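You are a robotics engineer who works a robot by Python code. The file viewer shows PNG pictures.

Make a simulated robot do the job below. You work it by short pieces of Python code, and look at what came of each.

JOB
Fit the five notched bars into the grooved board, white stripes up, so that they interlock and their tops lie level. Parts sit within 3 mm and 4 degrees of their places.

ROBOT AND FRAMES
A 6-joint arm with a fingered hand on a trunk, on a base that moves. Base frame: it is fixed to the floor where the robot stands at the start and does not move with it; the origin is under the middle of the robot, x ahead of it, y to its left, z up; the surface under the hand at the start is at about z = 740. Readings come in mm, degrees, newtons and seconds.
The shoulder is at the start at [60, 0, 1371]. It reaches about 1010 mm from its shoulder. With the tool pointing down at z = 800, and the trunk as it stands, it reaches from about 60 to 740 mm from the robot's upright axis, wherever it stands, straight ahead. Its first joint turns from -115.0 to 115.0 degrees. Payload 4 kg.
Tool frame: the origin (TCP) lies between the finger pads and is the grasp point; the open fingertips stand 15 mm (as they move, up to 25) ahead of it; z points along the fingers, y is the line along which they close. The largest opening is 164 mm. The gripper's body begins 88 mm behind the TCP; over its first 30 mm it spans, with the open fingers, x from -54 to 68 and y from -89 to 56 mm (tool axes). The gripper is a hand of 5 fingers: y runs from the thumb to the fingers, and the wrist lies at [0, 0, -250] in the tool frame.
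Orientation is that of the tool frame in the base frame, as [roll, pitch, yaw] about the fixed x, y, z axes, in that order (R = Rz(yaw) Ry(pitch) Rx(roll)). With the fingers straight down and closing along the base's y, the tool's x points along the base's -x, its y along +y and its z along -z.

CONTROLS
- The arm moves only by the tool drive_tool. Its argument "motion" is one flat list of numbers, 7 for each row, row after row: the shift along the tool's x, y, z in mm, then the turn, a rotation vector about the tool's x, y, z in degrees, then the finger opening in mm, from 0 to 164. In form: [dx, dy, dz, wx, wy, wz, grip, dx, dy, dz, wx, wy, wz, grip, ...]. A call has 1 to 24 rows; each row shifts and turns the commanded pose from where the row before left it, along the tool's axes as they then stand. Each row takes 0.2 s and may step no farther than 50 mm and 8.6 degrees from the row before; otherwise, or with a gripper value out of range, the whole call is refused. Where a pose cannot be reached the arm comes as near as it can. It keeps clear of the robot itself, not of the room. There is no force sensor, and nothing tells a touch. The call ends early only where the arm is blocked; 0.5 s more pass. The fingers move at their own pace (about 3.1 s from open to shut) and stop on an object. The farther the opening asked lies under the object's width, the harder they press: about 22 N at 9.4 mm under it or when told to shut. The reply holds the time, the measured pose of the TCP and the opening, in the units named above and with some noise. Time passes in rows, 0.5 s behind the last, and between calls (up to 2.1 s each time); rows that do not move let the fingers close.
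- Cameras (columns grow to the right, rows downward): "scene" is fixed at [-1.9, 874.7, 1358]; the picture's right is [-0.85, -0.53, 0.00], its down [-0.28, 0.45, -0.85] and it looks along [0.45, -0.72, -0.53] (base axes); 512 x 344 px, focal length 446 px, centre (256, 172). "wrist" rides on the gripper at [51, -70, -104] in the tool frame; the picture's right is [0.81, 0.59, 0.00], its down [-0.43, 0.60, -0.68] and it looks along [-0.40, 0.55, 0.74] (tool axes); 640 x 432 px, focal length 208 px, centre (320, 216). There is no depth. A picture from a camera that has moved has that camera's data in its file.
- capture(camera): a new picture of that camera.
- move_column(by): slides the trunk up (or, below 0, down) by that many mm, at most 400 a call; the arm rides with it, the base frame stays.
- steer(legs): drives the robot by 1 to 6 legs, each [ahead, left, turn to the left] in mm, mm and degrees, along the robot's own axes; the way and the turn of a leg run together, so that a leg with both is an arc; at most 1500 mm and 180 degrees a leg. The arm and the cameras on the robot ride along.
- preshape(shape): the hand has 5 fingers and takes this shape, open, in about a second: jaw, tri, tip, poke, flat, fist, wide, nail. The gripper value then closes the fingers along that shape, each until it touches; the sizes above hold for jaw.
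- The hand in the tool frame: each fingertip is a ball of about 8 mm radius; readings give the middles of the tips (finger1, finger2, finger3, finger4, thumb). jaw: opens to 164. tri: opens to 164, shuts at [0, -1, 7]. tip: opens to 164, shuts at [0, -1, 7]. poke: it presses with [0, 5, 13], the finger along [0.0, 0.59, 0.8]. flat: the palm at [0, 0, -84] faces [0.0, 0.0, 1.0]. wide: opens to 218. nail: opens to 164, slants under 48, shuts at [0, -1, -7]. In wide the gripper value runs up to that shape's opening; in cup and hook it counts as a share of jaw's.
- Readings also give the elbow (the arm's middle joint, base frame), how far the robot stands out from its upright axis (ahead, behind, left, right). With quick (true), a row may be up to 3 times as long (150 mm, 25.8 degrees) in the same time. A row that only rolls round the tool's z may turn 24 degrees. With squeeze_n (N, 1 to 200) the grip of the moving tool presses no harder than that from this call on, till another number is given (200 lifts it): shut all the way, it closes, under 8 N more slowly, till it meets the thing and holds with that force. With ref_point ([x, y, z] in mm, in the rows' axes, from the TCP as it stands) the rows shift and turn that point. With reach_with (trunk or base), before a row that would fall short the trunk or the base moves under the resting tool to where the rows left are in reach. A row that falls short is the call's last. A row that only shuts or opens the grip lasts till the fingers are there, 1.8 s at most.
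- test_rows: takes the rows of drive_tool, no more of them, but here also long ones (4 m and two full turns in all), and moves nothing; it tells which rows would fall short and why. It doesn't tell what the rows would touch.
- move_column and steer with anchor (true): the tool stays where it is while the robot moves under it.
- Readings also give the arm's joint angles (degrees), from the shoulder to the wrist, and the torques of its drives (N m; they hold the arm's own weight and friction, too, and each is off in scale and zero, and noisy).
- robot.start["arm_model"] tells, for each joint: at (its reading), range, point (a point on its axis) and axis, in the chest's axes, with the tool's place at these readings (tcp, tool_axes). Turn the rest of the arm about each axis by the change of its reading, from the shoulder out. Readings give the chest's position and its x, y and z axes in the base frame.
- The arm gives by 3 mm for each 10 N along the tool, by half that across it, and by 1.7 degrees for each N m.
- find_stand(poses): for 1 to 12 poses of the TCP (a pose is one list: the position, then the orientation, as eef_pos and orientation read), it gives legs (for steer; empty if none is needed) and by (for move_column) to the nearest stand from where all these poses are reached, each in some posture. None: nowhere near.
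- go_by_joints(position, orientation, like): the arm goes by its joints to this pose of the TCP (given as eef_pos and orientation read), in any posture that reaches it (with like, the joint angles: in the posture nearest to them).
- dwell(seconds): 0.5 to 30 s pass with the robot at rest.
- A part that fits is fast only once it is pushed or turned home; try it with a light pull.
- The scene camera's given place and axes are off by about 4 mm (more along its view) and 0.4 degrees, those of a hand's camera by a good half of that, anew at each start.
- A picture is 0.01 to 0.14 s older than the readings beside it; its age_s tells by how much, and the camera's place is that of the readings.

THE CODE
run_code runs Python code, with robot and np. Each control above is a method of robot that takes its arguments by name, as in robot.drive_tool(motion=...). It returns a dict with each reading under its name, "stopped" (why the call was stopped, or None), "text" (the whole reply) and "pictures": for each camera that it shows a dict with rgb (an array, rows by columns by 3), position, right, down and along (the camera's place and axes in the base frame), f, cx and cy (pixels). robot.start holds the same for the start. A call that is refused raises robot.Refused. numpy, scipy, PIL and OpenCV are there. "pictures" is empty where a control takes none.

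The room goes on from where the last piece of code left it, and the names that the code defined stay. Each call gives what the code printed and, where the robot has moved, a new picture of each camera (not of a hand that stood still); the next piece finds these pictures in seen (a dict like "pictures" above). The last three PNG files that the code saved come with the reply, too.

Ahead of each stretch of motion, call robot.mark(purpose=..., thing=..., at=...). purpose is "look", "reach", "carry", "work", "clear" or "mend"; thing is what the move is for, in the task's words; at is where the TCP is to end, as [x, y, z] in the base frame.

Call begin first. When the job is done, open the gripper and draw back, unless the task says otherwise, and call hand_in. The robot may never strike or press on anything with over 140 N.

Request:
begin()

```text
The code runs in /workdir/runs/start0.
time_s: 0.0
eef_pos: [495.3, -115.0, 1050.6]
orientation: [-180.0, -0.1, -180.0]
gripper_width: 164.1
shape: jaw
fingertips: [[85.3, -28.2, 6.5], [53.3, 73.4, 6.7], [-53.2, 72.3, 6.6], [-85.1, -28.3, 6.1], [0.7, -90.1, 7.0]]
joint angles: [15.0, 33.7, 0.0, 119.0, 0.0, 27.3, -105.1]
joint torques: [0.14, -14.87, 0.25, -8.27, 0.03, -0.07, -0.02]
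elbow: [279.3, -60.2, 1641.8]
trunk travel left (down, up): [-899.0, 91.0]
robot x, y, heading: [-1.3, 1.1, 0.1]
stands out: [591.0, 308.0, 308.0, 308.0]
chest position: [1.8, 0.0, 1370.3]
chest axes: [[1.0, 0.0, -0.0014], [0.0, 1.0, -0.0004], [0.0014, 0.0004, 1.0]]
at 0 s; pictures: scene, wrist
```

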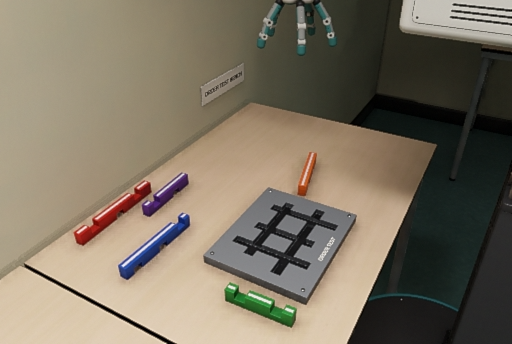

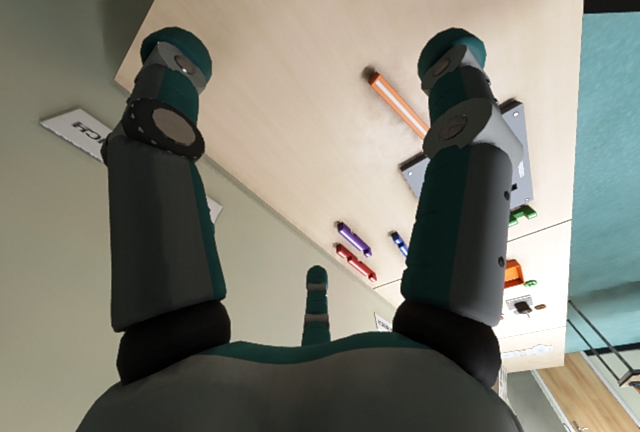

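```python
import numpy as np, cv2
from PIL import Image
s=robot.start
print({k:v for k,v in s.items() if k not in('pictures','text')})
for k,p in s['pictures'].items():
    print(k,{a:b for a,b in p.items() if a!='rgb'})
def crop(img,x0,y0,x1,y1,sc,name):
    im=Image.fromarray(np.asarray(img).astype(np.uint8)).crop((x0,y0,x1,y1)).resize((int((x1-x0)*sc),int((y1-y0)*sc)),Image.BICUBIC); im.save(name)
sc=s['pictures']['scene']['rgb']
crop(sc,60,160,220,290,7,'a.png')
crop(sc,190,140,370,335,6,'b.png')
crop(s['pictures']['wrist']['rgb'],320,50,560,300,4,'c.png')
```

```text
{'stopped': None, 'time_s': 0.0, 'eef_pos': [495.3, -115.0, 1050.6], 'orientation': [-180.0, -0.1, -180.0], 'gripper_width': 164.1, 'shape': 'jaw', 'fingertips': [[85.3, -28.2, 6.5], [53.3, 73.4, 6.7], [-53.2, 72.3, 6.6], [-85.1, -28.3, 6.1], [0.7, -90.1, 7.0]], 'joint angles': [15.0, 33.7, 0.0, 119.0, 0.0, 27.3, -105.1], 'joint torques': [0.14, -14.87, 0.25, -8.27, 0.03, -0.07, -0.02], 'elbow': [279.3, -60.2, 1641.8], 'trunk travel left (down, up)': [-899.0, 91.0], 'robot x, y, heading': [-1.3, 1.1, 0.1], 'stands out': [591.0, 308.0, 308.0, 308.0], 'chest position': [1.8, 0.0, 1370.3], 'chest axes': [[1.0, 0.0, -0.0014], [0.0, 1.0, -0.0004], [0.0014, 0.0004, 1.0]], 'arm_model': {'at': [15.04, 33.69, 0.0, 119.03, 0.01, 27.25, -105.05], 'range': [[-112.0, 112.0], [-18.0, 155.0], [0.0, 0.0], [2.0, 147.0], [-164.0, 164.0], [-81.0, 81.0], [-172.0, 172.0]], 'point': [[58.2, -0.5, -99.6], [58.0, -0.5, 0.4], [114.6, -15.8, 88.5], [277.9, -59.8, 272.6], [368.8, -84.1, 175.6], [490.8, -116.7, -68.5], [490.9, -116.7, -138.5]], 'axis': [[0.0014, 0.0004, -1.0], [0.2595, 0.9658, 0.0007], [0.0, 0.0, 0.0], [0.2595, 0.9658, 0.0007], [0.4439, -0.1186, -0.8882], [0.2596, 0.9657, 0.0008], [0.0019, 0.0003, -1.0]], 'slides':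 [False, False, False, False, False, False, False], 'tcp': [491.3, -116.6, -318.6], 'tool_axes': [[-1.0, -0.0001, -0.0019], [-0.0001, 1.0, 0.0003], [0.0019, 0.0003, -1.0]]}}
scene {'position': array([  -1.9,  874.7, 1358. ]), 'right': array([-0.8486, -0.529 ,  0.    ]), 'down': array([-0.2816,  0.4517, -0.8466]), 'along': array([ 0.4479, -0.7184, -0.5323]), 'f': 446.3, 'cx': 256.0, 'cy': 172.0, 'age_s': 0.103}
wrist {'position': array([ 444.4, -184.7, 1155.8]), 'right': array([-0.8089,  0.588 ,  0.0012]), 'down': array([0.4335, 0.5948, 0.6769]), 'along': array([ 0.3973,  0.5481, -0.736 ]), 'f': 207.7, 'cx': 320.0, 'cy': 216.0, 'age_s': 0.108}
at 0 s; pictures: a.png, b.png, c.png
```

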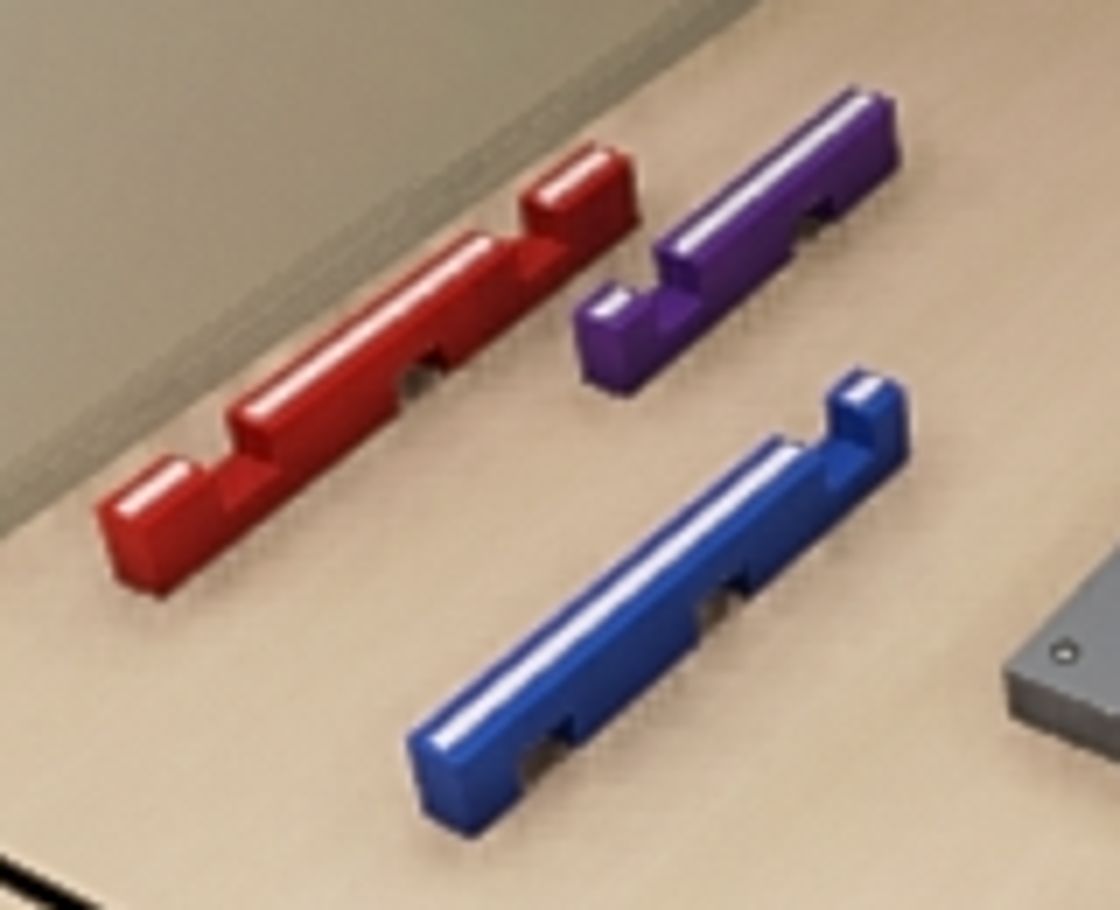

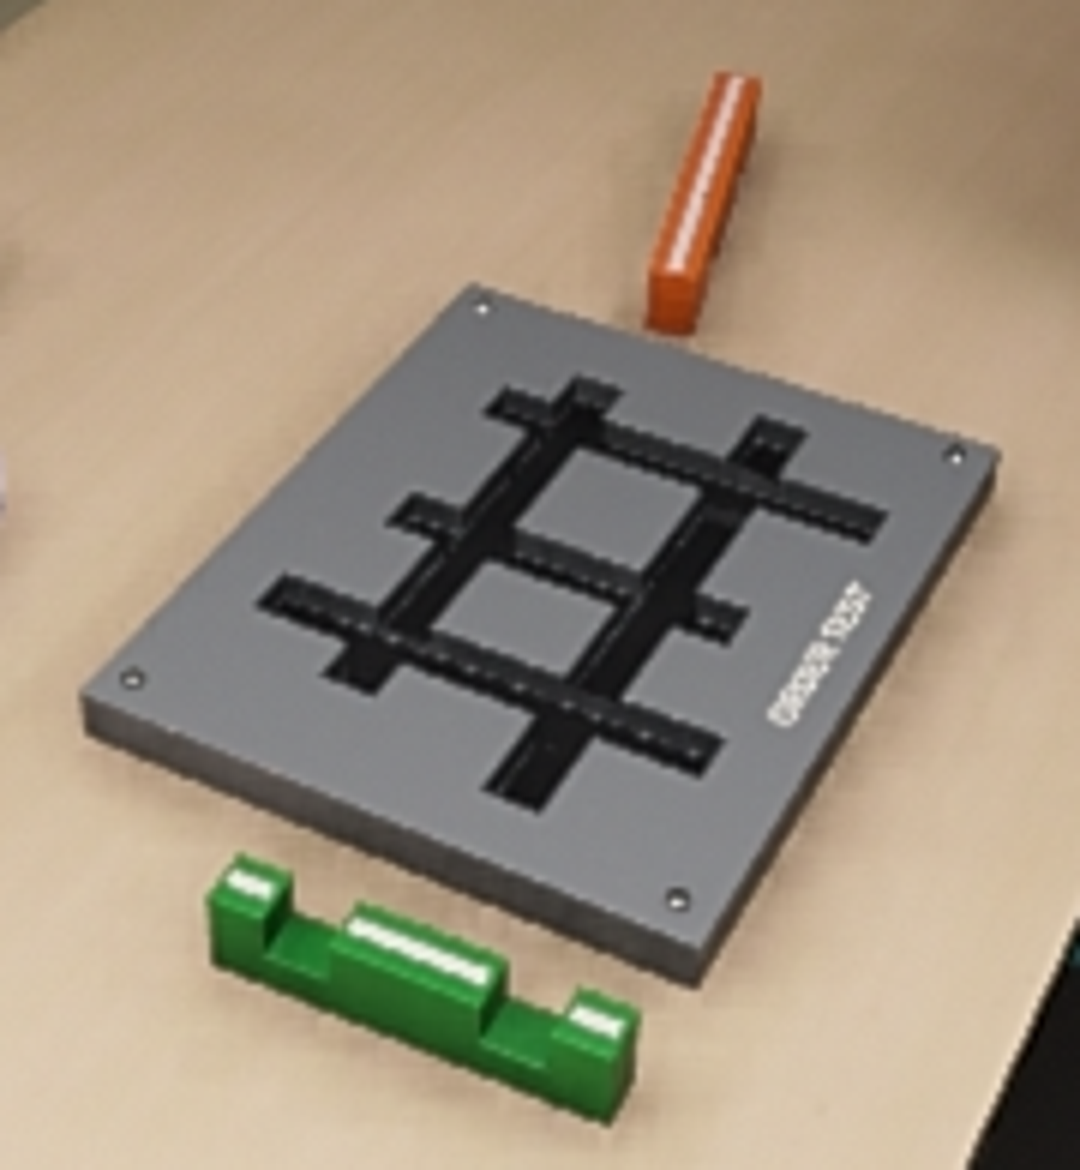

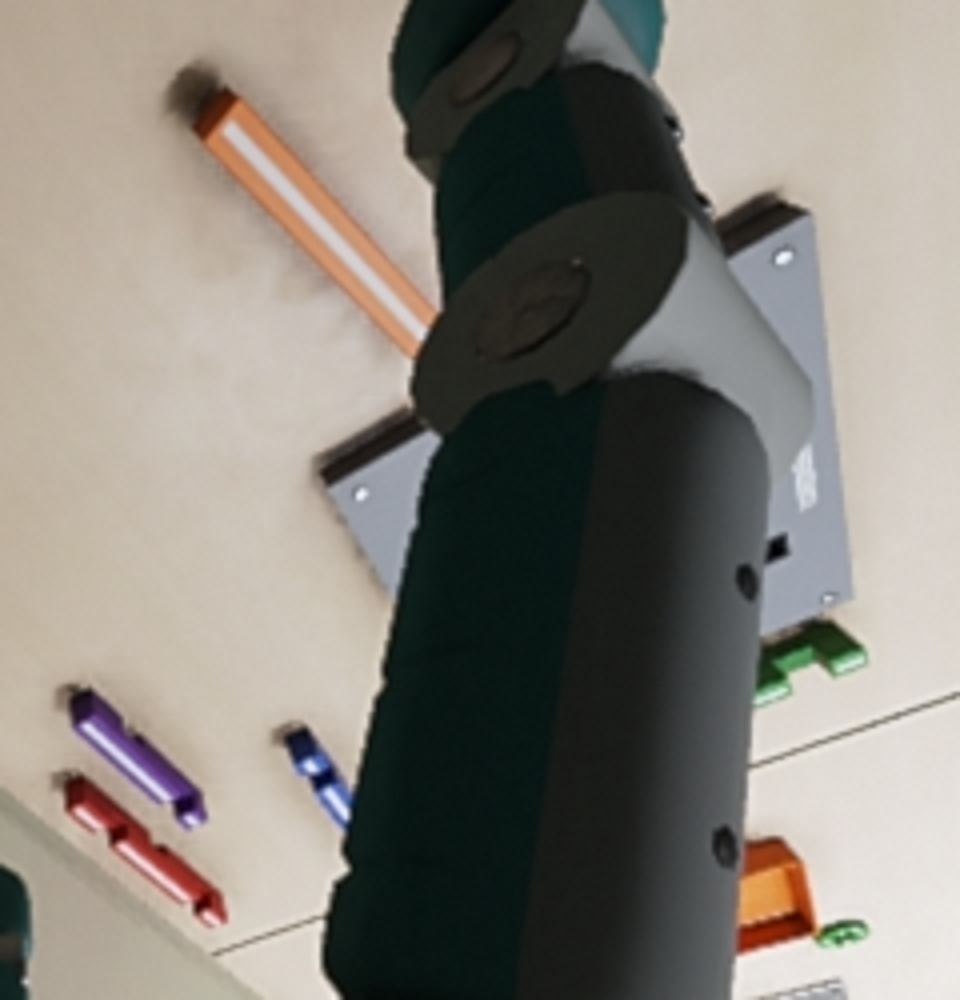

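```python
def avg(cam,n=8):
    ims=[];ps=[]
    for i in range(n):
        r=robot.capture(camera=cam); p=r['pictures'][cam]; ims.append(np.asarray(p['rgb']).astype(float)); ps.append(p)
    q=dict(ps[-1]); q['rgb']=np.mean(ims,0)
    for k in('position','right','down','along'): q[k]=np.mean([p[k] for p in ps],0)
    q['std']=np.std(ims,0).mean(); q['r']={k:v for k,v in r.items() if k not in('pictures',)}
    return q
S0=avg('scene',12); W0=avg('wrist',8)
print(S0['std'],W0['std'],S0['r'])
print({a:b for a,b in W0.items() if a not in('rgb','r')})
def crop(img,x0,y0,x1,y1,sc,name,gamma=1.0):
    a=np.clip(np.asarray(img,float)/255,0,1)**gamma*255
    im=Image.fromarray(a.astype(np.uint8)).crop((x0,y0,x1,y1)).resize((int((x1-x0)*sc),int((y1-y0)*sc)),Image.BICUBIC); im.save(name)
crop(S0['rgb'],195,180,365,310,8,'a.png',0.55)
crop(S0['rgb'],280,140,340,205,14,'b.png',0.8)
def ray(p,u,v):
    d=p['along']+p['right']*(u-p['cx'])/p['f']+p['down']*(v-p['cy'])/p['f']; return d
def hit(p,u,v,z):
    d=ray(p,u,v); return p['position']+d*(z-p['position'][2])/d[2]
def proj(p,X):
    X=np.asarray(X,float)-p['position']; z=X@p['along']
    return np.stack([p['cx']+p['f']*(X@p['right'])/z,p['cy']+p['f']*(X@p['down'])/z],-1)
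def ortho(p,x0,x1,y0,y1,z,sc,gamma=1.0):
    # picture: up = +x, left = +y
    xs=x1-(np.arange(int((x1-x0)*sc))+.5)/sc; ys=y1-(np.arange(int((y1-y0)*sc))+.5)/sc
    X,Y=np.meshgrid(xs,ys,indexing='ij'); P=np.stack([X,Y,np.full_like(X,z)],-1)
    uv=proj(p,P).astype(np.float32)-0.5
    o=cv2.remap(np.asarray(p['rgb'],np.float32),uv[...,0],uv[...,1],cv2.INTER_CUBIC)
    return (np.clip(o/255,0,1)**gamma*255).astype(np.uint8)
def grid(o,x0,x1,y0,y1,sc,st=50):
    o=o.copy()
    for x in np.arange(np.ceil(x0/st)*st,x1,st):
        r=int((x1-x)*sc); cv2.line(o,(0,r),(o.shape[1],r),(0,255,255),1); cv2.putText(o,str(int(x)),(2,r-2),0,0.4,(255,255,0),1)
    for y in np.arange(np.ceil(y0/st)*st,y1,st):
        c=int((y1-y)*sc); cv2.line(o,(c,0),(c,o.shape[0]),(0,255,255),1); cv2.putText(o,str(int(y)),(c+2,12),0,0.4,(255,255,0),1)
    return o
o=ortho(S0,200,900,-200,550,760,1.6,0.8); Image.fromarray(grid(o,200,900,-200,550,1.6)).save('c.png')
```

```text
0.7159585747666216 3.3818656031876024 {'stopped': None, 'text': 'taken', 'taken': ''}
{'position': array([ 444.4, -184.7, 1155.8]), 'right': array([-0.8089,  0.588 ,  0.0012]), 'down': array([0.4335, 0.5948, 0.6769]), 'along': array([ 0.3973,  0.5481, -0.736 ]), 'f': 207.7, 'cx': 320.0, 'cy': 216.0, 'age_s': 0.108, 'std': np.float64(3.3818656031876024)}
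at 0 s; pictures: a.png, b.png, c.png
```

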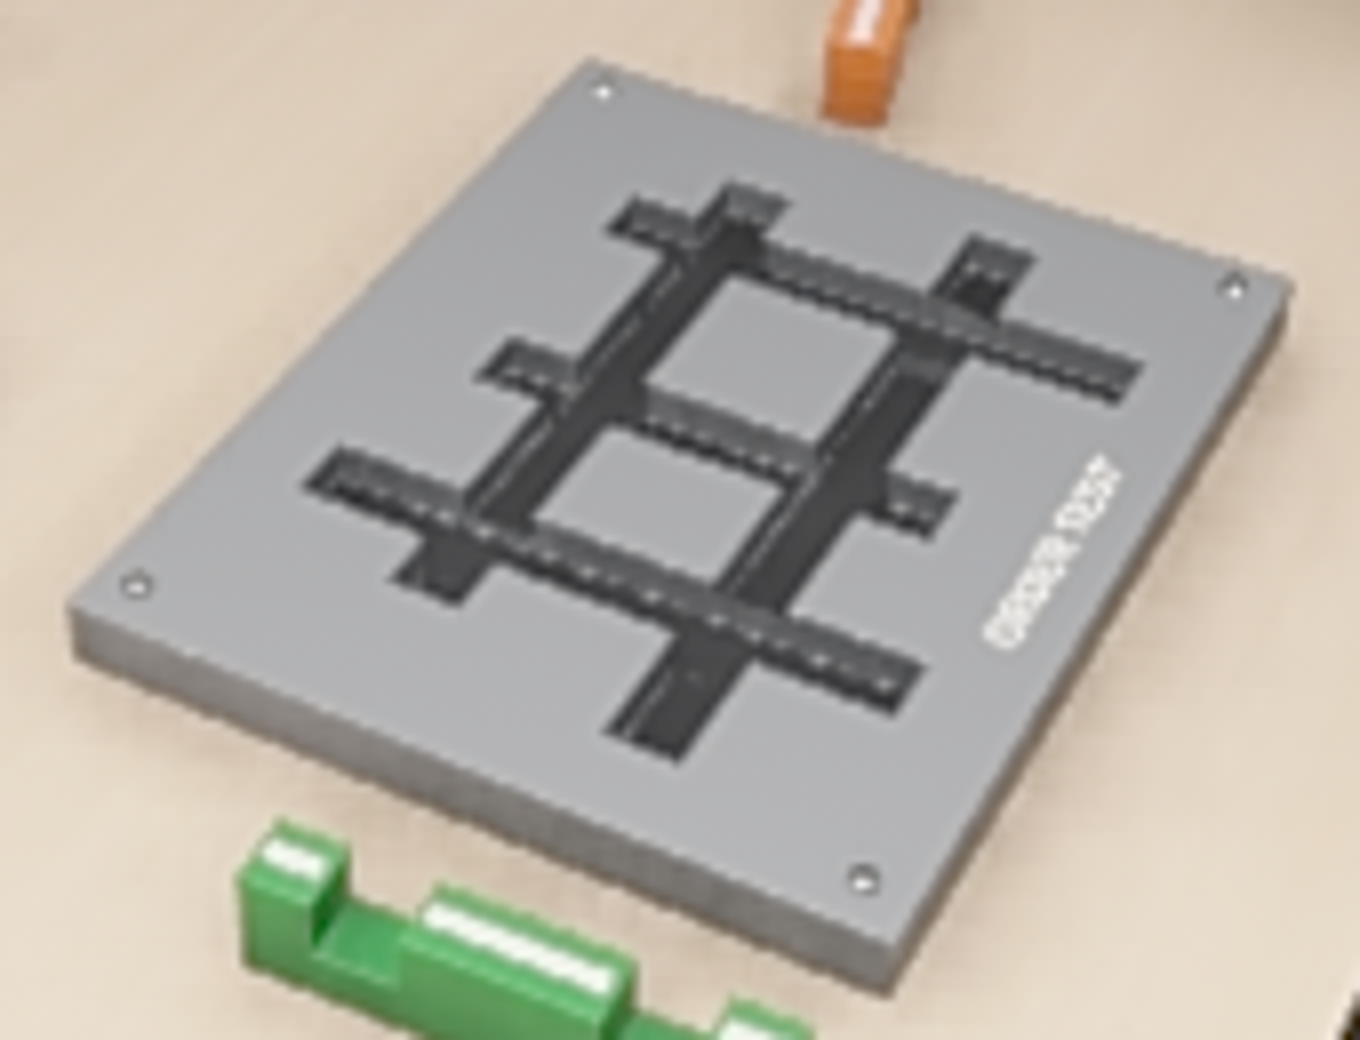

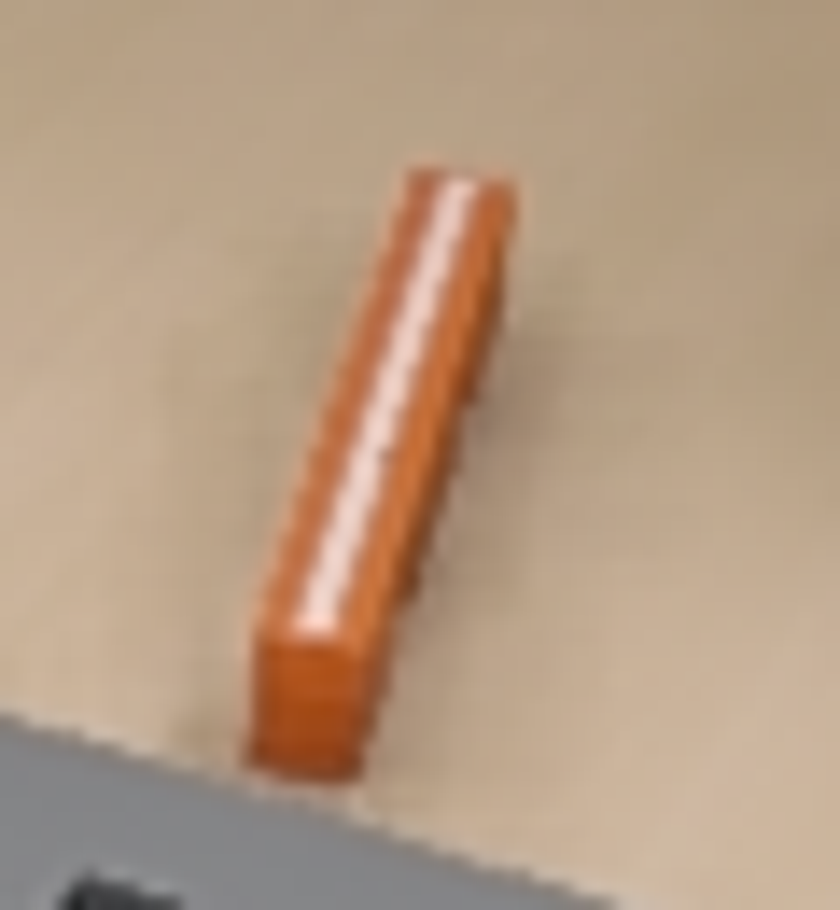

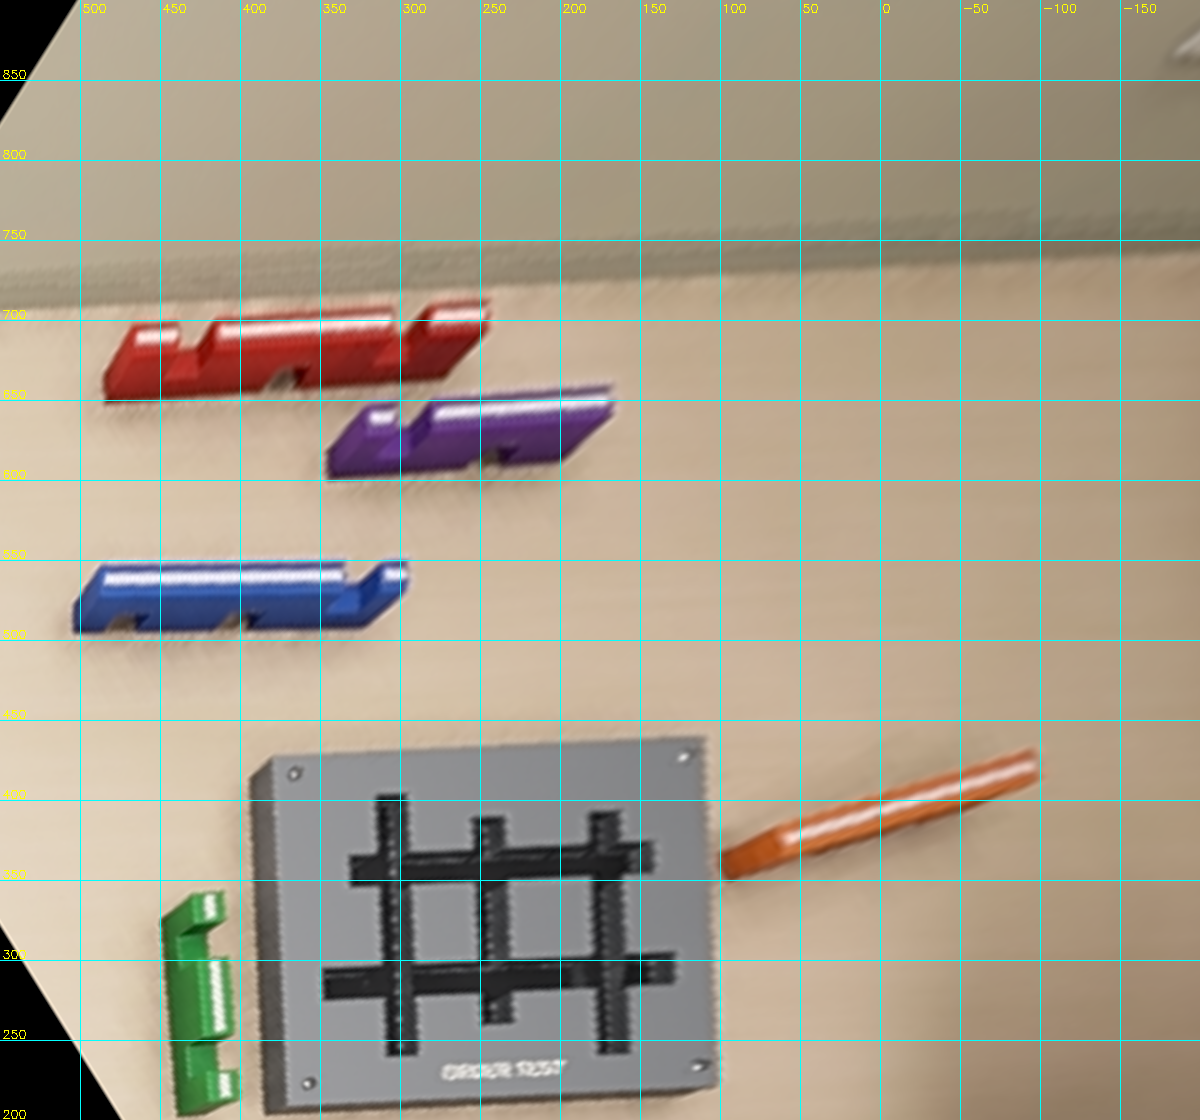

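```python
o=ortho(S0,200,460,90,410,760,4,0.55); Image.fromarray(grid(o,200,460,90,410,4,20)).save('a.png')
o=ortho(W0,200,800,-150,520,770,1.8,0.9); Image.fromarray(grid(o,200,800,-150,520,1.8)).save('b.png')
crop(S0['rgb'],0,0,512,344,3,'c.png',0.8)
```

```text
at 0 s; pictures: a.png, b.png, c.png
```

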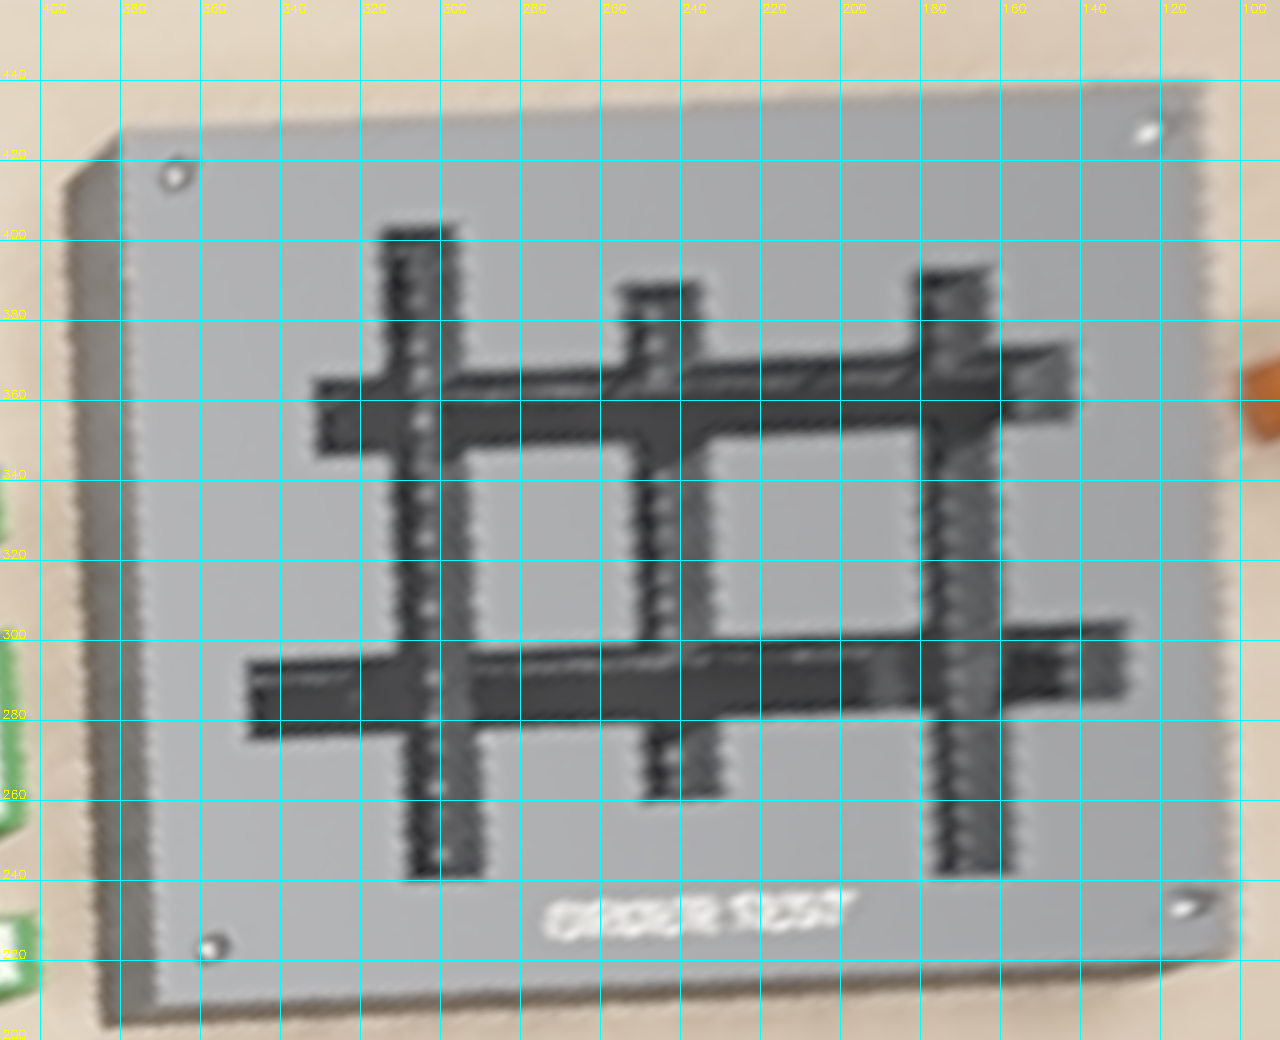

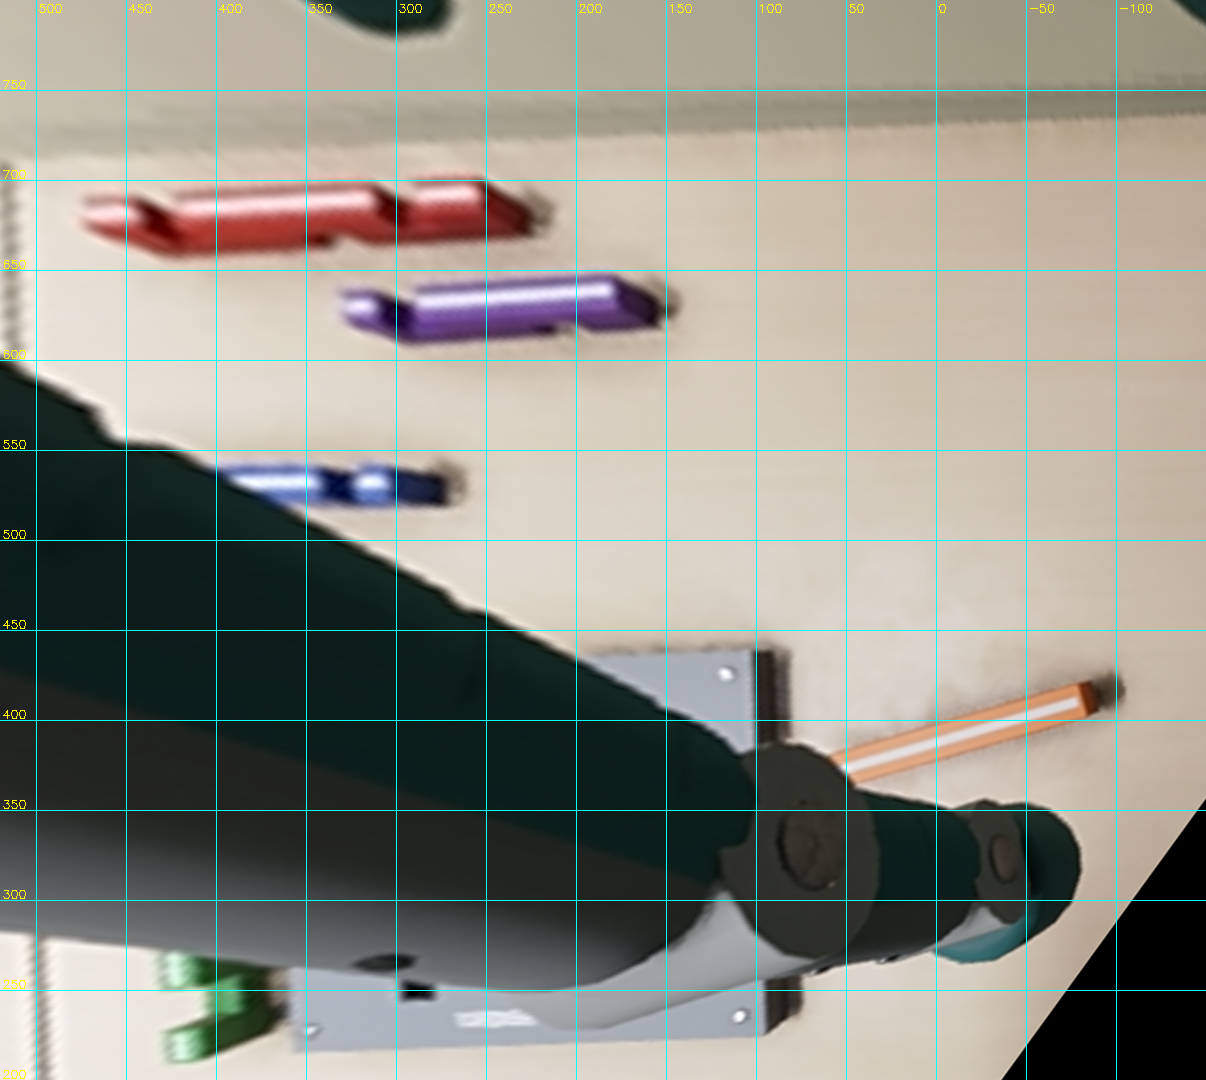

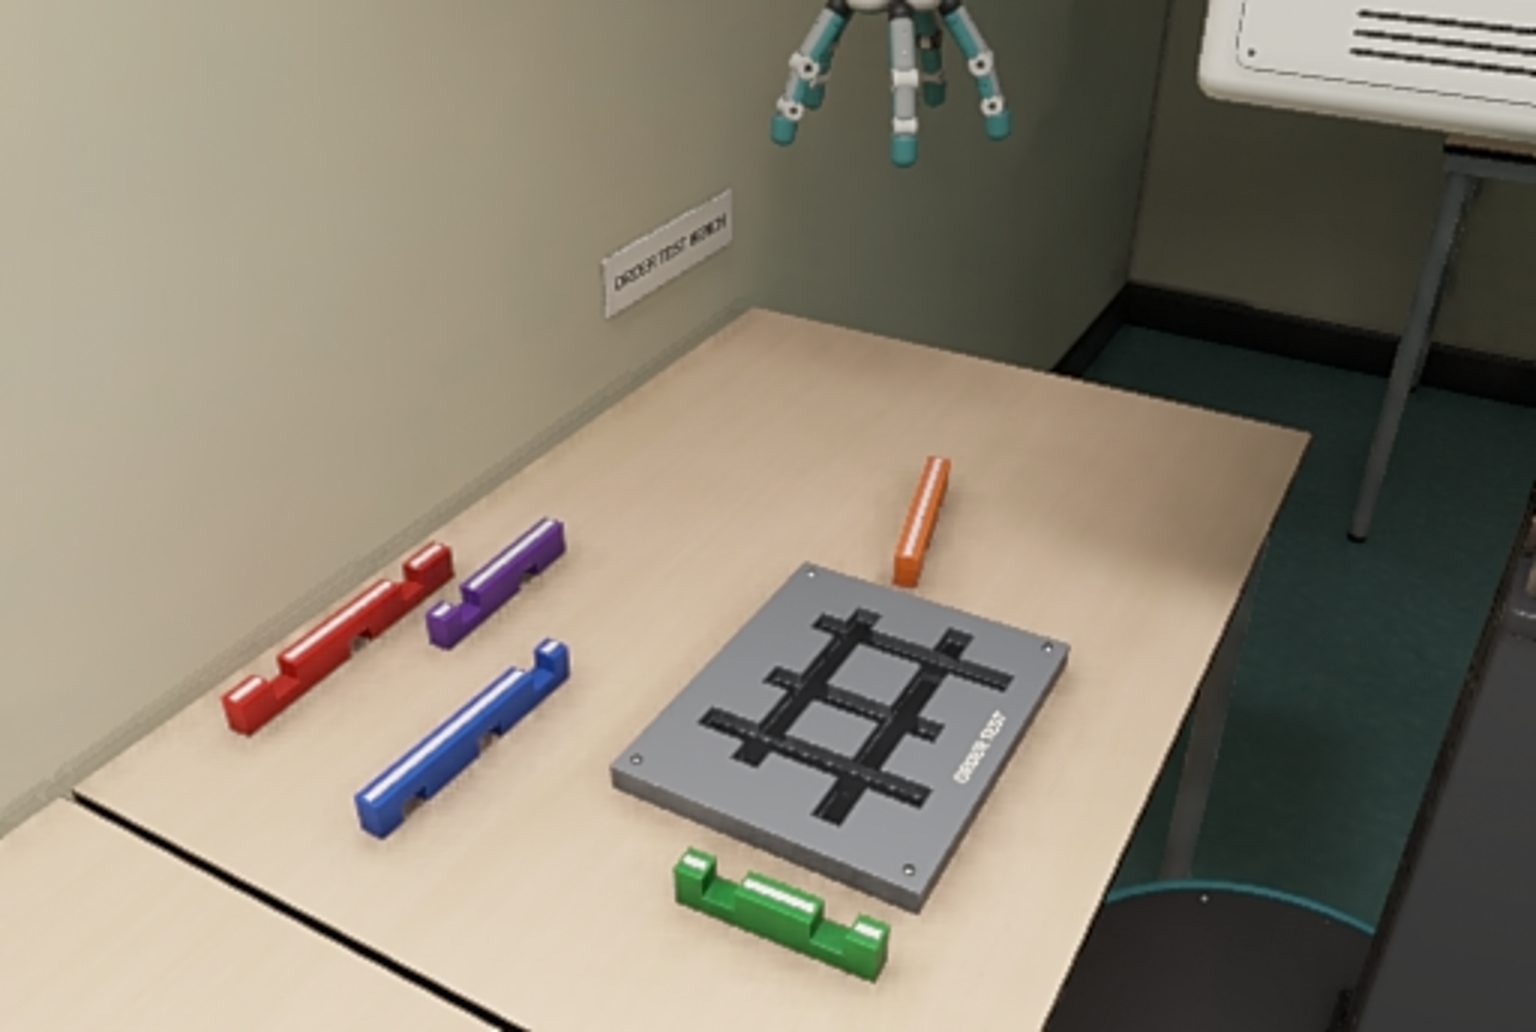

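```python
crop(S0['rgb'],190,50,260,120,12,'a.png',0.8)
crop(W0['rgb'],30,90,240,240,5,'b.png',0.9)
crop(S0['rgb'],215,275,305,335,12,'c.png',0.8)
```

```text
at 0 s; pictures: a.png, b.png, c.png
```

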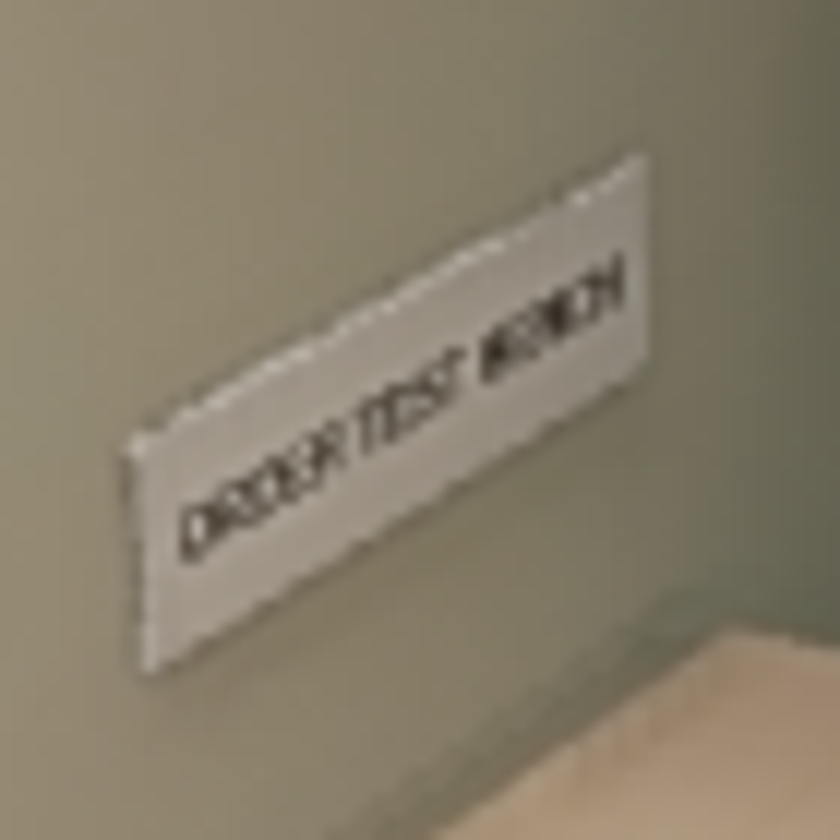

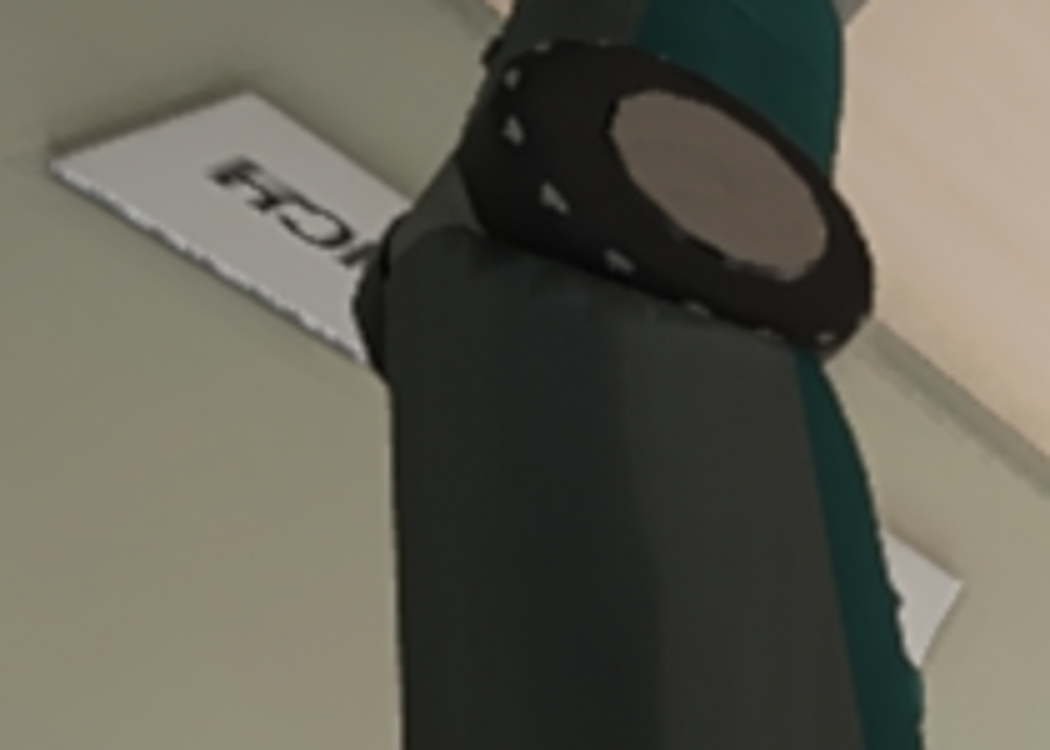

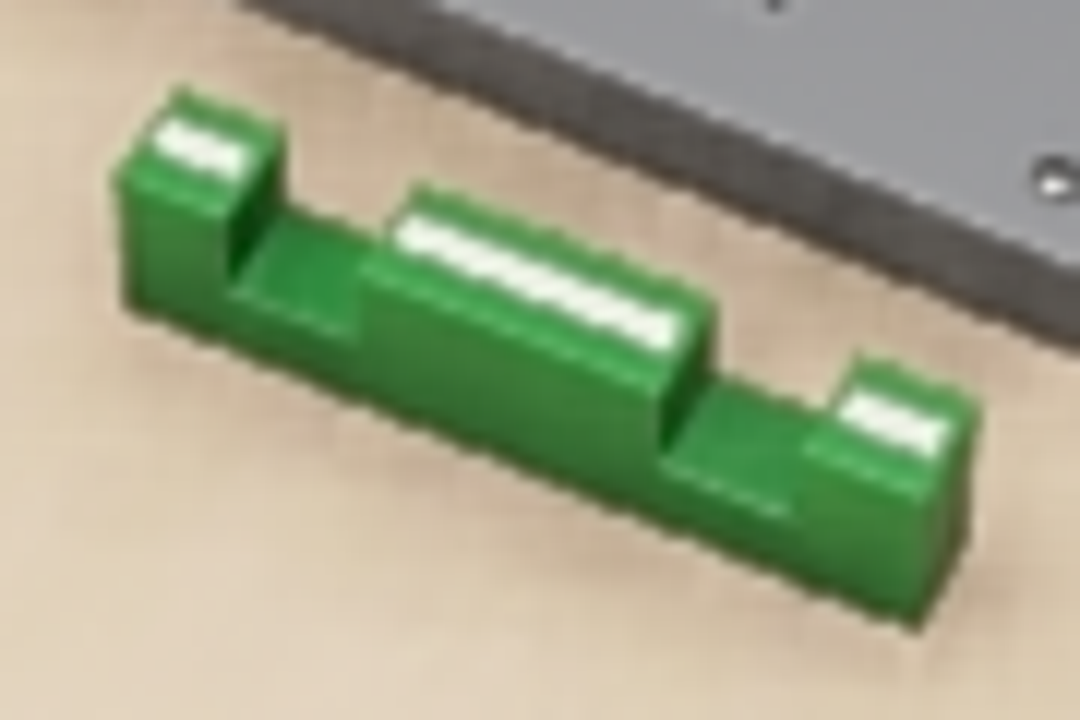

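```python
def tri(obs):
    A=np.zeros((3,3));b=np.zeros(3)
    for p,(u,v) in obs:
        d=ray(p,u,v); d/=np.linalg.norm(d); M=np.eye(3)-np.outer(d,d); A+=M; b+=M@p['position']
    X=np.linalg.solve(A,b); return X.round(1),[ (proj(p,X)-uv).round(1) for p,uv in obs]
s_=lambda u,v:(190+u/12,50+v/12); w_=lambda u,v:(30+u/5,90+v/5)
print('sign tr',tri([(S0,s_(647,152)),(W0,w_(50,163))]))
print('sign br',tri([(S0,s_(648,372)),(W0,w_(248,92))]))
print('sign bl',tri([(S0,s_(150,677)),(W0,w_(963,582))]))
s_=lambda u,v:(195+u/8,180+v/8); w_=lambda u,v:(320+u/4,50+v/4)
print('screw',tri([(S0,s_(603,90)),(W0,w_(361,494))]))
print('screw',tri([(S0,s_(1234,287)),(W0,w_(783,257))]))
print('screw',tri([(S0,s_(863,880)),(W0,w_(829,598))]))
print('corner',tri([(S0,s_(590,57)),(W0,w_(326,484))]))
print('corner',tri([(S0,s_(1296,283)),(W0,w_(812,213))]))
print('corner',tri([(S0,s_(897,950)),(W0,w_(853,598))]))
print('table corner',tri([(S0,(190+735/12,50+627/12)),(W0,(114,80))]))
print('orange stripe end',tri([(S0,(280+462/14,140+180/14)),(W0,w_(228,124))]))

from scipy.optimize import least_squares
from scipy.ndimage import gaussian_filter
def bar_boxes(L,Wd,H,notches,nw,nd):
    # notches: list of (pos from centre, +1 top / -1 bottom)
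    bx=[];x=-L/2
    for c,t in sorted(notches):
        bx.append((x,c-nw/2,0,H,1))
        bx.append((c-nw/2,c+nw/2,0,H-nd,0) if t>0 else (c-nw/2,c+nw/2,nd,H,1))
        x=c+nw/2
    bx.append((x,L/2,0,H,1)); return bx
def render_bar(p,roi,cx,cy,z0,yaw,L,Wd,H,notches,nw,nd,sw,sm,ss=4):
    u0,v0,u1,v1=roi
    U,V=np.meshgrid(u0+(np.arange((u1-u0)*ss)+.5)/ss,v0+(np.arange((v1-v0)*ss)+.5)/ss)
    D=p['along']+p['right']*((U-p['cx'])/p['f'])[...,None]+p['down']*((V-p['cy'])/p['f'])[...,None]
    c,s=np.cos(np.radians(yaw)),np.sin(np.radians(yaw)); R=np.array([[c,-s,0],[s,c,0],[0,0,1]])
    o=(p['position']-[cx,cy,z0])@R; D=D@R
    best=np.full(U.shape,1e9); fid=np.zeros(U.shape,int); inv=1/D
    for a,b,za,zb,top in bar_boxes(L,Wd,H,notches,nw,nd):
        t1=(np.array([a,-Wd/2,za])-o)*inv; t2=(np.array([b,Wd/2,zb])-o)*inv
        tn=np.minimum(t1,t2); ax=tn.argmax(-1); tn=tn.max(-1); tf=np.maximum(t1,t2).min(-1)
        m=(tn<tf)&(tn<best-1e-7); best[m]=tn[m]; f=ax[m]+1
        if not top: f[f==3]=5
        fid[m]=f
    P=o+D*best[...,None]
    st=(fid==3)&(abs(P[...,1])<sw/2)&(abs(P[...,0])<L/2-sm)
    for c_,t in notches:
        if t>0: st&=abs(P[...,0]-c_)>nw/2+sm
    fid[st]=4
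    # floor seen inside/under the bar's footprint
    Pf=o+D*(-o[2]/D[...,2])[...,None]
    fid[(fid==0)&(abs(Pf[...,0])<L/2)&(abs(Pf[...,1])<Wd/2)]=6
    return fid
def cover(fid,n,ss,sig):
    h,w=fid.shape
    return np.stack([gaussian_filter((fid==i).astype(float),sig*ss).reshape(h//ss,ss,w//ss,ss).mean((1,3)) for i in range(n)],-1)
def bar_pts(cx,cy,z0,yaw,L,Wd,H):
    c,s=np.cos(np.radians(yaw)),np.sin(np.radians(yaw))
    return np.array([[cx+c*a-s*b,cy+s*a+c*b,z0+z] for a in(-L/2,L/2) for b in(-Wd/2,Wd/2) for z in(0,H)])
def fit_bar(p,x0,types,z0=740,pad=2.5,ss=5):
    def unpack(x): return dict(cx=x[0],cy=x[1],z0=z0,yaw=x[2],L=x[3],Wd=x[4],H=x[5],nw=x[6],nd=x[7],sw=x[8],sm=x[9],notches=[(c,t) for c,t in zip(x[10:],types)])
    x=np.array(x0,float)
    for it in range(3):
        k=unpack(x); uv=proj(p,bar_pts(k['cx'],k['cy'],z0,k['yaw'],k['L'],k['Wd'],k['H']))
        roi=(int(uv[:,0].min()-6),int(uv[:,1].min()-6),int(uv[:,0].max()+7),int(uv[:,1].max()+7))
        img=p['rgb'][roi[1]:roi[3],roi[0]:roi[2]]
        m=np.zeros(img.shape[:2],np.uint8); cv2.fillConvexPoly(m,cv2.convexHull(np.round(uv-roi[:2]-.5).astype(np.int32)),1)
        m=cv2.dilate(m,np.ones((5,5),np.uint8))>0
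        def res(x,show=False):
            C=cover(render_bar(p,roi,ss=ss,**unpack(x)),7,ss,0.4)
            A=C[m]; col=np.linalg.lstsq(A,img[m],rcond=1e-4)[0]
            if show: return np.vstack([img,C@col])
            return (A@col-img[m]).ravel()
        for j in range(4):
            r=res(x); st=np.full(len(x),0.4); st[2]=0.25
            J=np.stack([(res(x+np.eye(len(x))[i]*st[i])-res(x-np.eye(len(x))[i]*st[i]))/(2*st[i]) for i in range(len(x))],1)
            w=1/np.sqrt(1+(r/15)**2)
            dx=np.linalg.solve((J*w[:,None]).T@J+np.eye(len(x))*30,-(J*w[:,None]).T@r); x+=np.clip(dx,-3,3)
    return x,res(x,True),np.std(res(x))
init={'green':([270,419,2.5,124,16,30,22,16,5,1.5,-35,35],[1,1]),
'red':([683,368,92.6,214,16,30,22,16,5,1.5,-61,-2,70],[1,-1,1]),
'purple':([634,256,93,146,16,30,22,16,5,1.5,-25,45],[-1,1]),
'blue':([531,400,90.5,185,16,30,22,16,5,1.5,-66,-8,65],[1,-1,-1]),
'orange':([391,-3,106,158,16,30,22,16,5,1.5,-35,35],[-1,-1])}
F={};ims=[]
for k,(x0,t) in init.items():
    x,im,sd=fit_bar(S0,x0,t); F[k]=x; print(k,x.round(1),round(sd,1)); ims.append(im)
H=max(i.shape[0] for i in ims); im=np.hstack([np.pad(i,((0,H-i.shape[0]),(0,2),(0,0))) for i in ims]); crop(im,0,0,im.shape[1],im.shape[0],4,'a.png')
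```

```text
sign tr (array([ 788.8, -320.5,  880.3]), [array([0.3, 0.4]), array([-1.,  1.])])
sign br (array([ 791.1, -322. ,  816.9]), [array([0.2, 0.2]), array([-0.4,  0.5])])
sign bl (array([777.2, -77.1, 819.3]), [array([0.2, 0.2]), array([-0.2,  0.4])])
screw (array([425.7, 123.5, 761.2]), [array([0.3, 0.1]), array([-0.2,  0.3])])
screw (array([232.3, 114.8, 762.3]), [array([ 0.4, -0. ]), array([-0.6,  0.5])])
screw (array([222.4, 358.6, 761.8]), [array([-0.1,  0. ]), array([ 0.1, -0. ])])
corner (array([439. , 108. , 759.2]), [array([0.4, 0.1]), array([-0.3,  0.4])])
corner (array([219.7, 102.3, 760.6]), [array([ 0.3, -0. ]), array([-0.4,  0.3])])
corner (array([208.5, 370.7, 759.1]), [array([-0.4, -0. ]), array([ 0.3, -0.2])])
table corner (array([ 769.3, -334.2,  740. ]), [array([0.4, 0.3]), array([-0.5,  1. ])])
orange stripe end (array([411.7, -78.3, 771.6]), [array([0.8, 0.1]), array([-0.9,  1.5])])
green [273.2 421.    4.7 128.   19.2  28.9  22.3  15.8   6.    1.7 -34.9  35.1] 11.4
red [685.  363.3  93.9 218.4  17.9  29.7  22.8  16.    6.8   1.5 -61.4  -2.3
  70.4] 13.6
purple [634.  253.8  94.3 149.9  18.6  29.4  22.6  16.2   6.2   1.4 -24.   46.1] 14.0
blue [530.5 398.4  90.9 188.1  17.7  29.9  23.2  15.4   6.4   1.3 -66.4  -7.6
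  64.3] 14.7
orange [392.   -3.3 106.8 162.6  19.9  29.5  20.2  10.1   5.8   1.2 -36.6  41.6] 11.2
at 0 s; pictures: a.png
```

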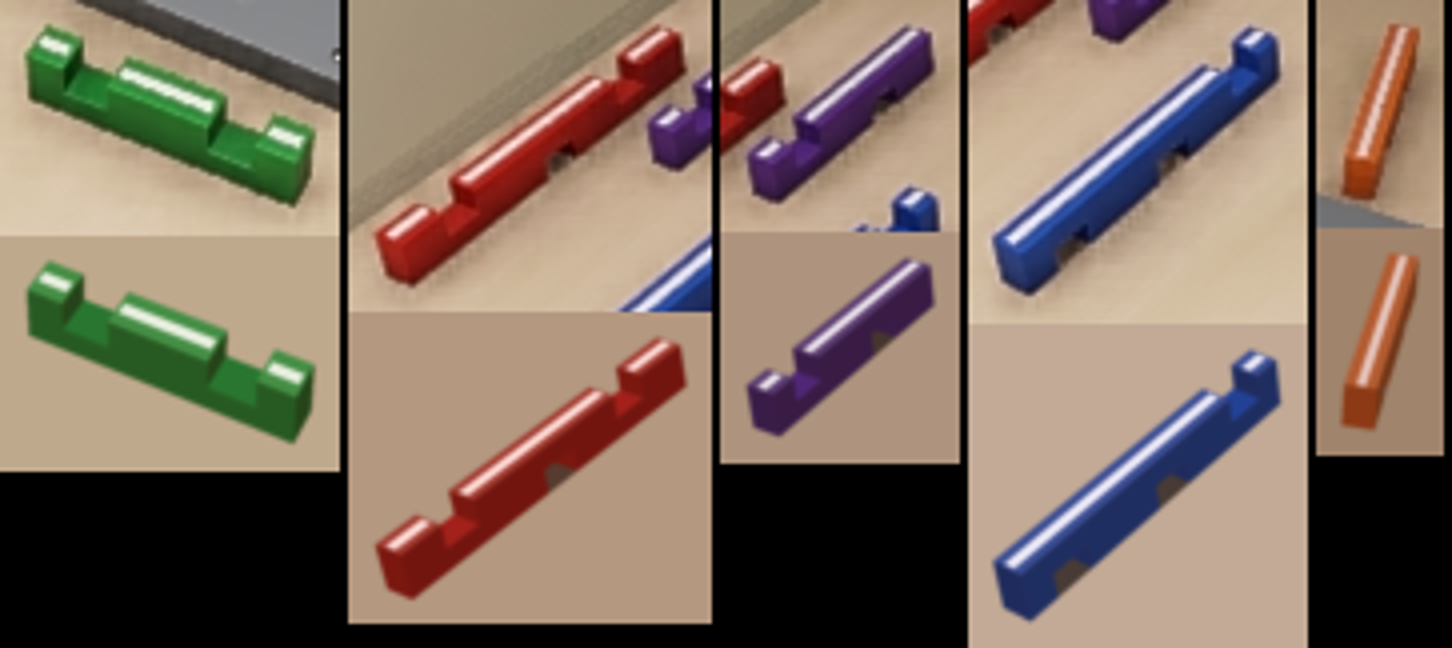

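```python
from scipy.spatial.transform import Rotation as Rot
def Rpsi(psi):
    c,s=np.cos(np.radians(psi)),np.sin(np.radians(psi)); return np.array([[-s,c,0],[c,s,0],[0,0,-1.]])
def eul(R): return Rot.from_matrix(R).as_euler('xyz',degrees=True)
def pose(x,y,z,psi): return [float(v) for v in [x,y,z,*eul(Rpsi(psi))]]
P=[pose(273,421,768,94),pose(325,243,776,92.4),pose(683,398,768,4),pose(683,398,850,4),pose(291,204,776,182.4),pose(291,204,850,182.4),pose(633,266,768,184),pose(530,427,768,181),pose(392,-3,768,17),pose(322,302,850,92)]
print(robot.find_stand(poses=P))
print(robot.find_stand(poses=P[2:4]))
```

```text
{'stopped': None, 'text': 'legs: [[75.0, 150.0, 0.0]]\nby: 0.0', 'legs': [[75.0, 150.0, 0.0]], 'by': 0.0, 'pictures': {}}
{'stopped': None, 'text': 'legs: [[75.0, 150.0, 0.0]]\nby: -300.0', 'legs': [[75.0, 150.0, 0.0]], 'by': -300.0, 'pictures': {}}
at 0 s; pictures: scene, wrist
```

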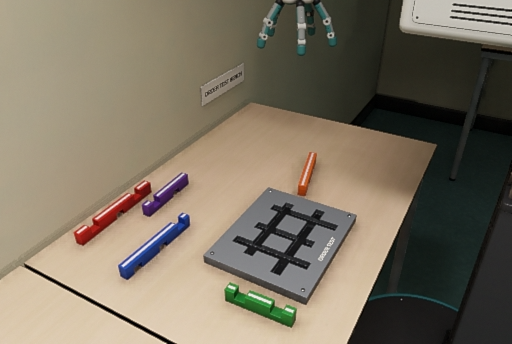

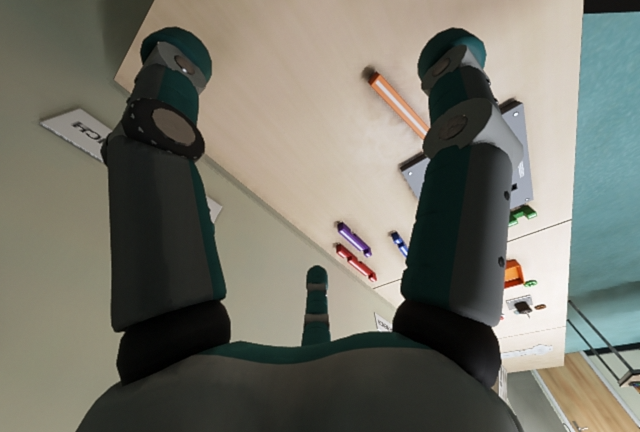

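```python
def Rof(r): return Rot.from_euler('xyz',r['orientation'],degrees=True).as_matrix()
def rows_between(p0,R0,p1,R1,g):
    d=R0.T@(np.array(p1)-p0); w=Rot.from_matrix(R0.T@R1).as_rotvec(degrees=True); return [*map(float,d),*map(float,w),float(g)]
p0=np.array(s['eef_pos'],float);R0=Rof(s)
print(robot.test_rows(motion=rows_between(p0,R0,[683,398,768],Rpsi(4),40))['text'])
print(robot.test_rows(motion=rows_between(p0,R0,[683,398,968],Rpsi(4),40))['text'])
print(robot.test_rows(motion=rows_between(p0,R0,[683,398,1060],Rpsi(4),40))['text'])
print(robot.test_rows(motion=rows_between(p0,R0,[291,204,1060],Rpsi(182),40))['text'])
print(hit(S0,1310/3,435/3,740),hit(S0,1042/3,1030/3,740),hit(S0,75/3,795/3,740))
```

```text
would fall short: row 1 (row 1: the arm is stretched; short by 68.0 mm and 10.0 degrees; the last pose is in reach with the trunk moved by -200.0 mm; with reach_with the robot looks for a place from which the rows are in reach)
fingertips at the last pose, as now bent (base frame): [[648.0, 480.0, 762.0], [750.0, 455.0, 762.0], [758.0, 349.0, 762.0], [659.0, 310.0, 762.0], [592.0, 390.0, 762.0]]
every row is in reach
fingertips at the last pose, as now bent (base frame): [[647.0, 480.0, 962.0], [750.0, 455.0, 962.0], [757.0, 349.0, 962.0], [659.0, 310.0, 962.0], [591.0, 390.0, 962.0]]
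every row is in reach
fingertips at the last pose, as now bent (base frame): [[647.0, 480.0, 1054.0], [750.0, 455.0, 1054.0], [757.0, 349.0, 1054.0], [659.0, 310.0, 1054.0], [591.0, 390.0, 1054.0]]
every row is in reach
fingertips at the last pose, as now bent (base frame): [[320.0, 119.0, 1053.0], [218.0, 147.0, 1053.0], [214.0, 253.0, 1053.0], [314.0, 289.0, 1053.0], [379.0, 206.0, 1053.0]]
[ 154.06914413 -358.35231397  740.        ] [117.85838525 403.79631798 740.        ] [720.5062446  569.08958032 740.        ]
at 0 s; pictures: scene, wrist
```

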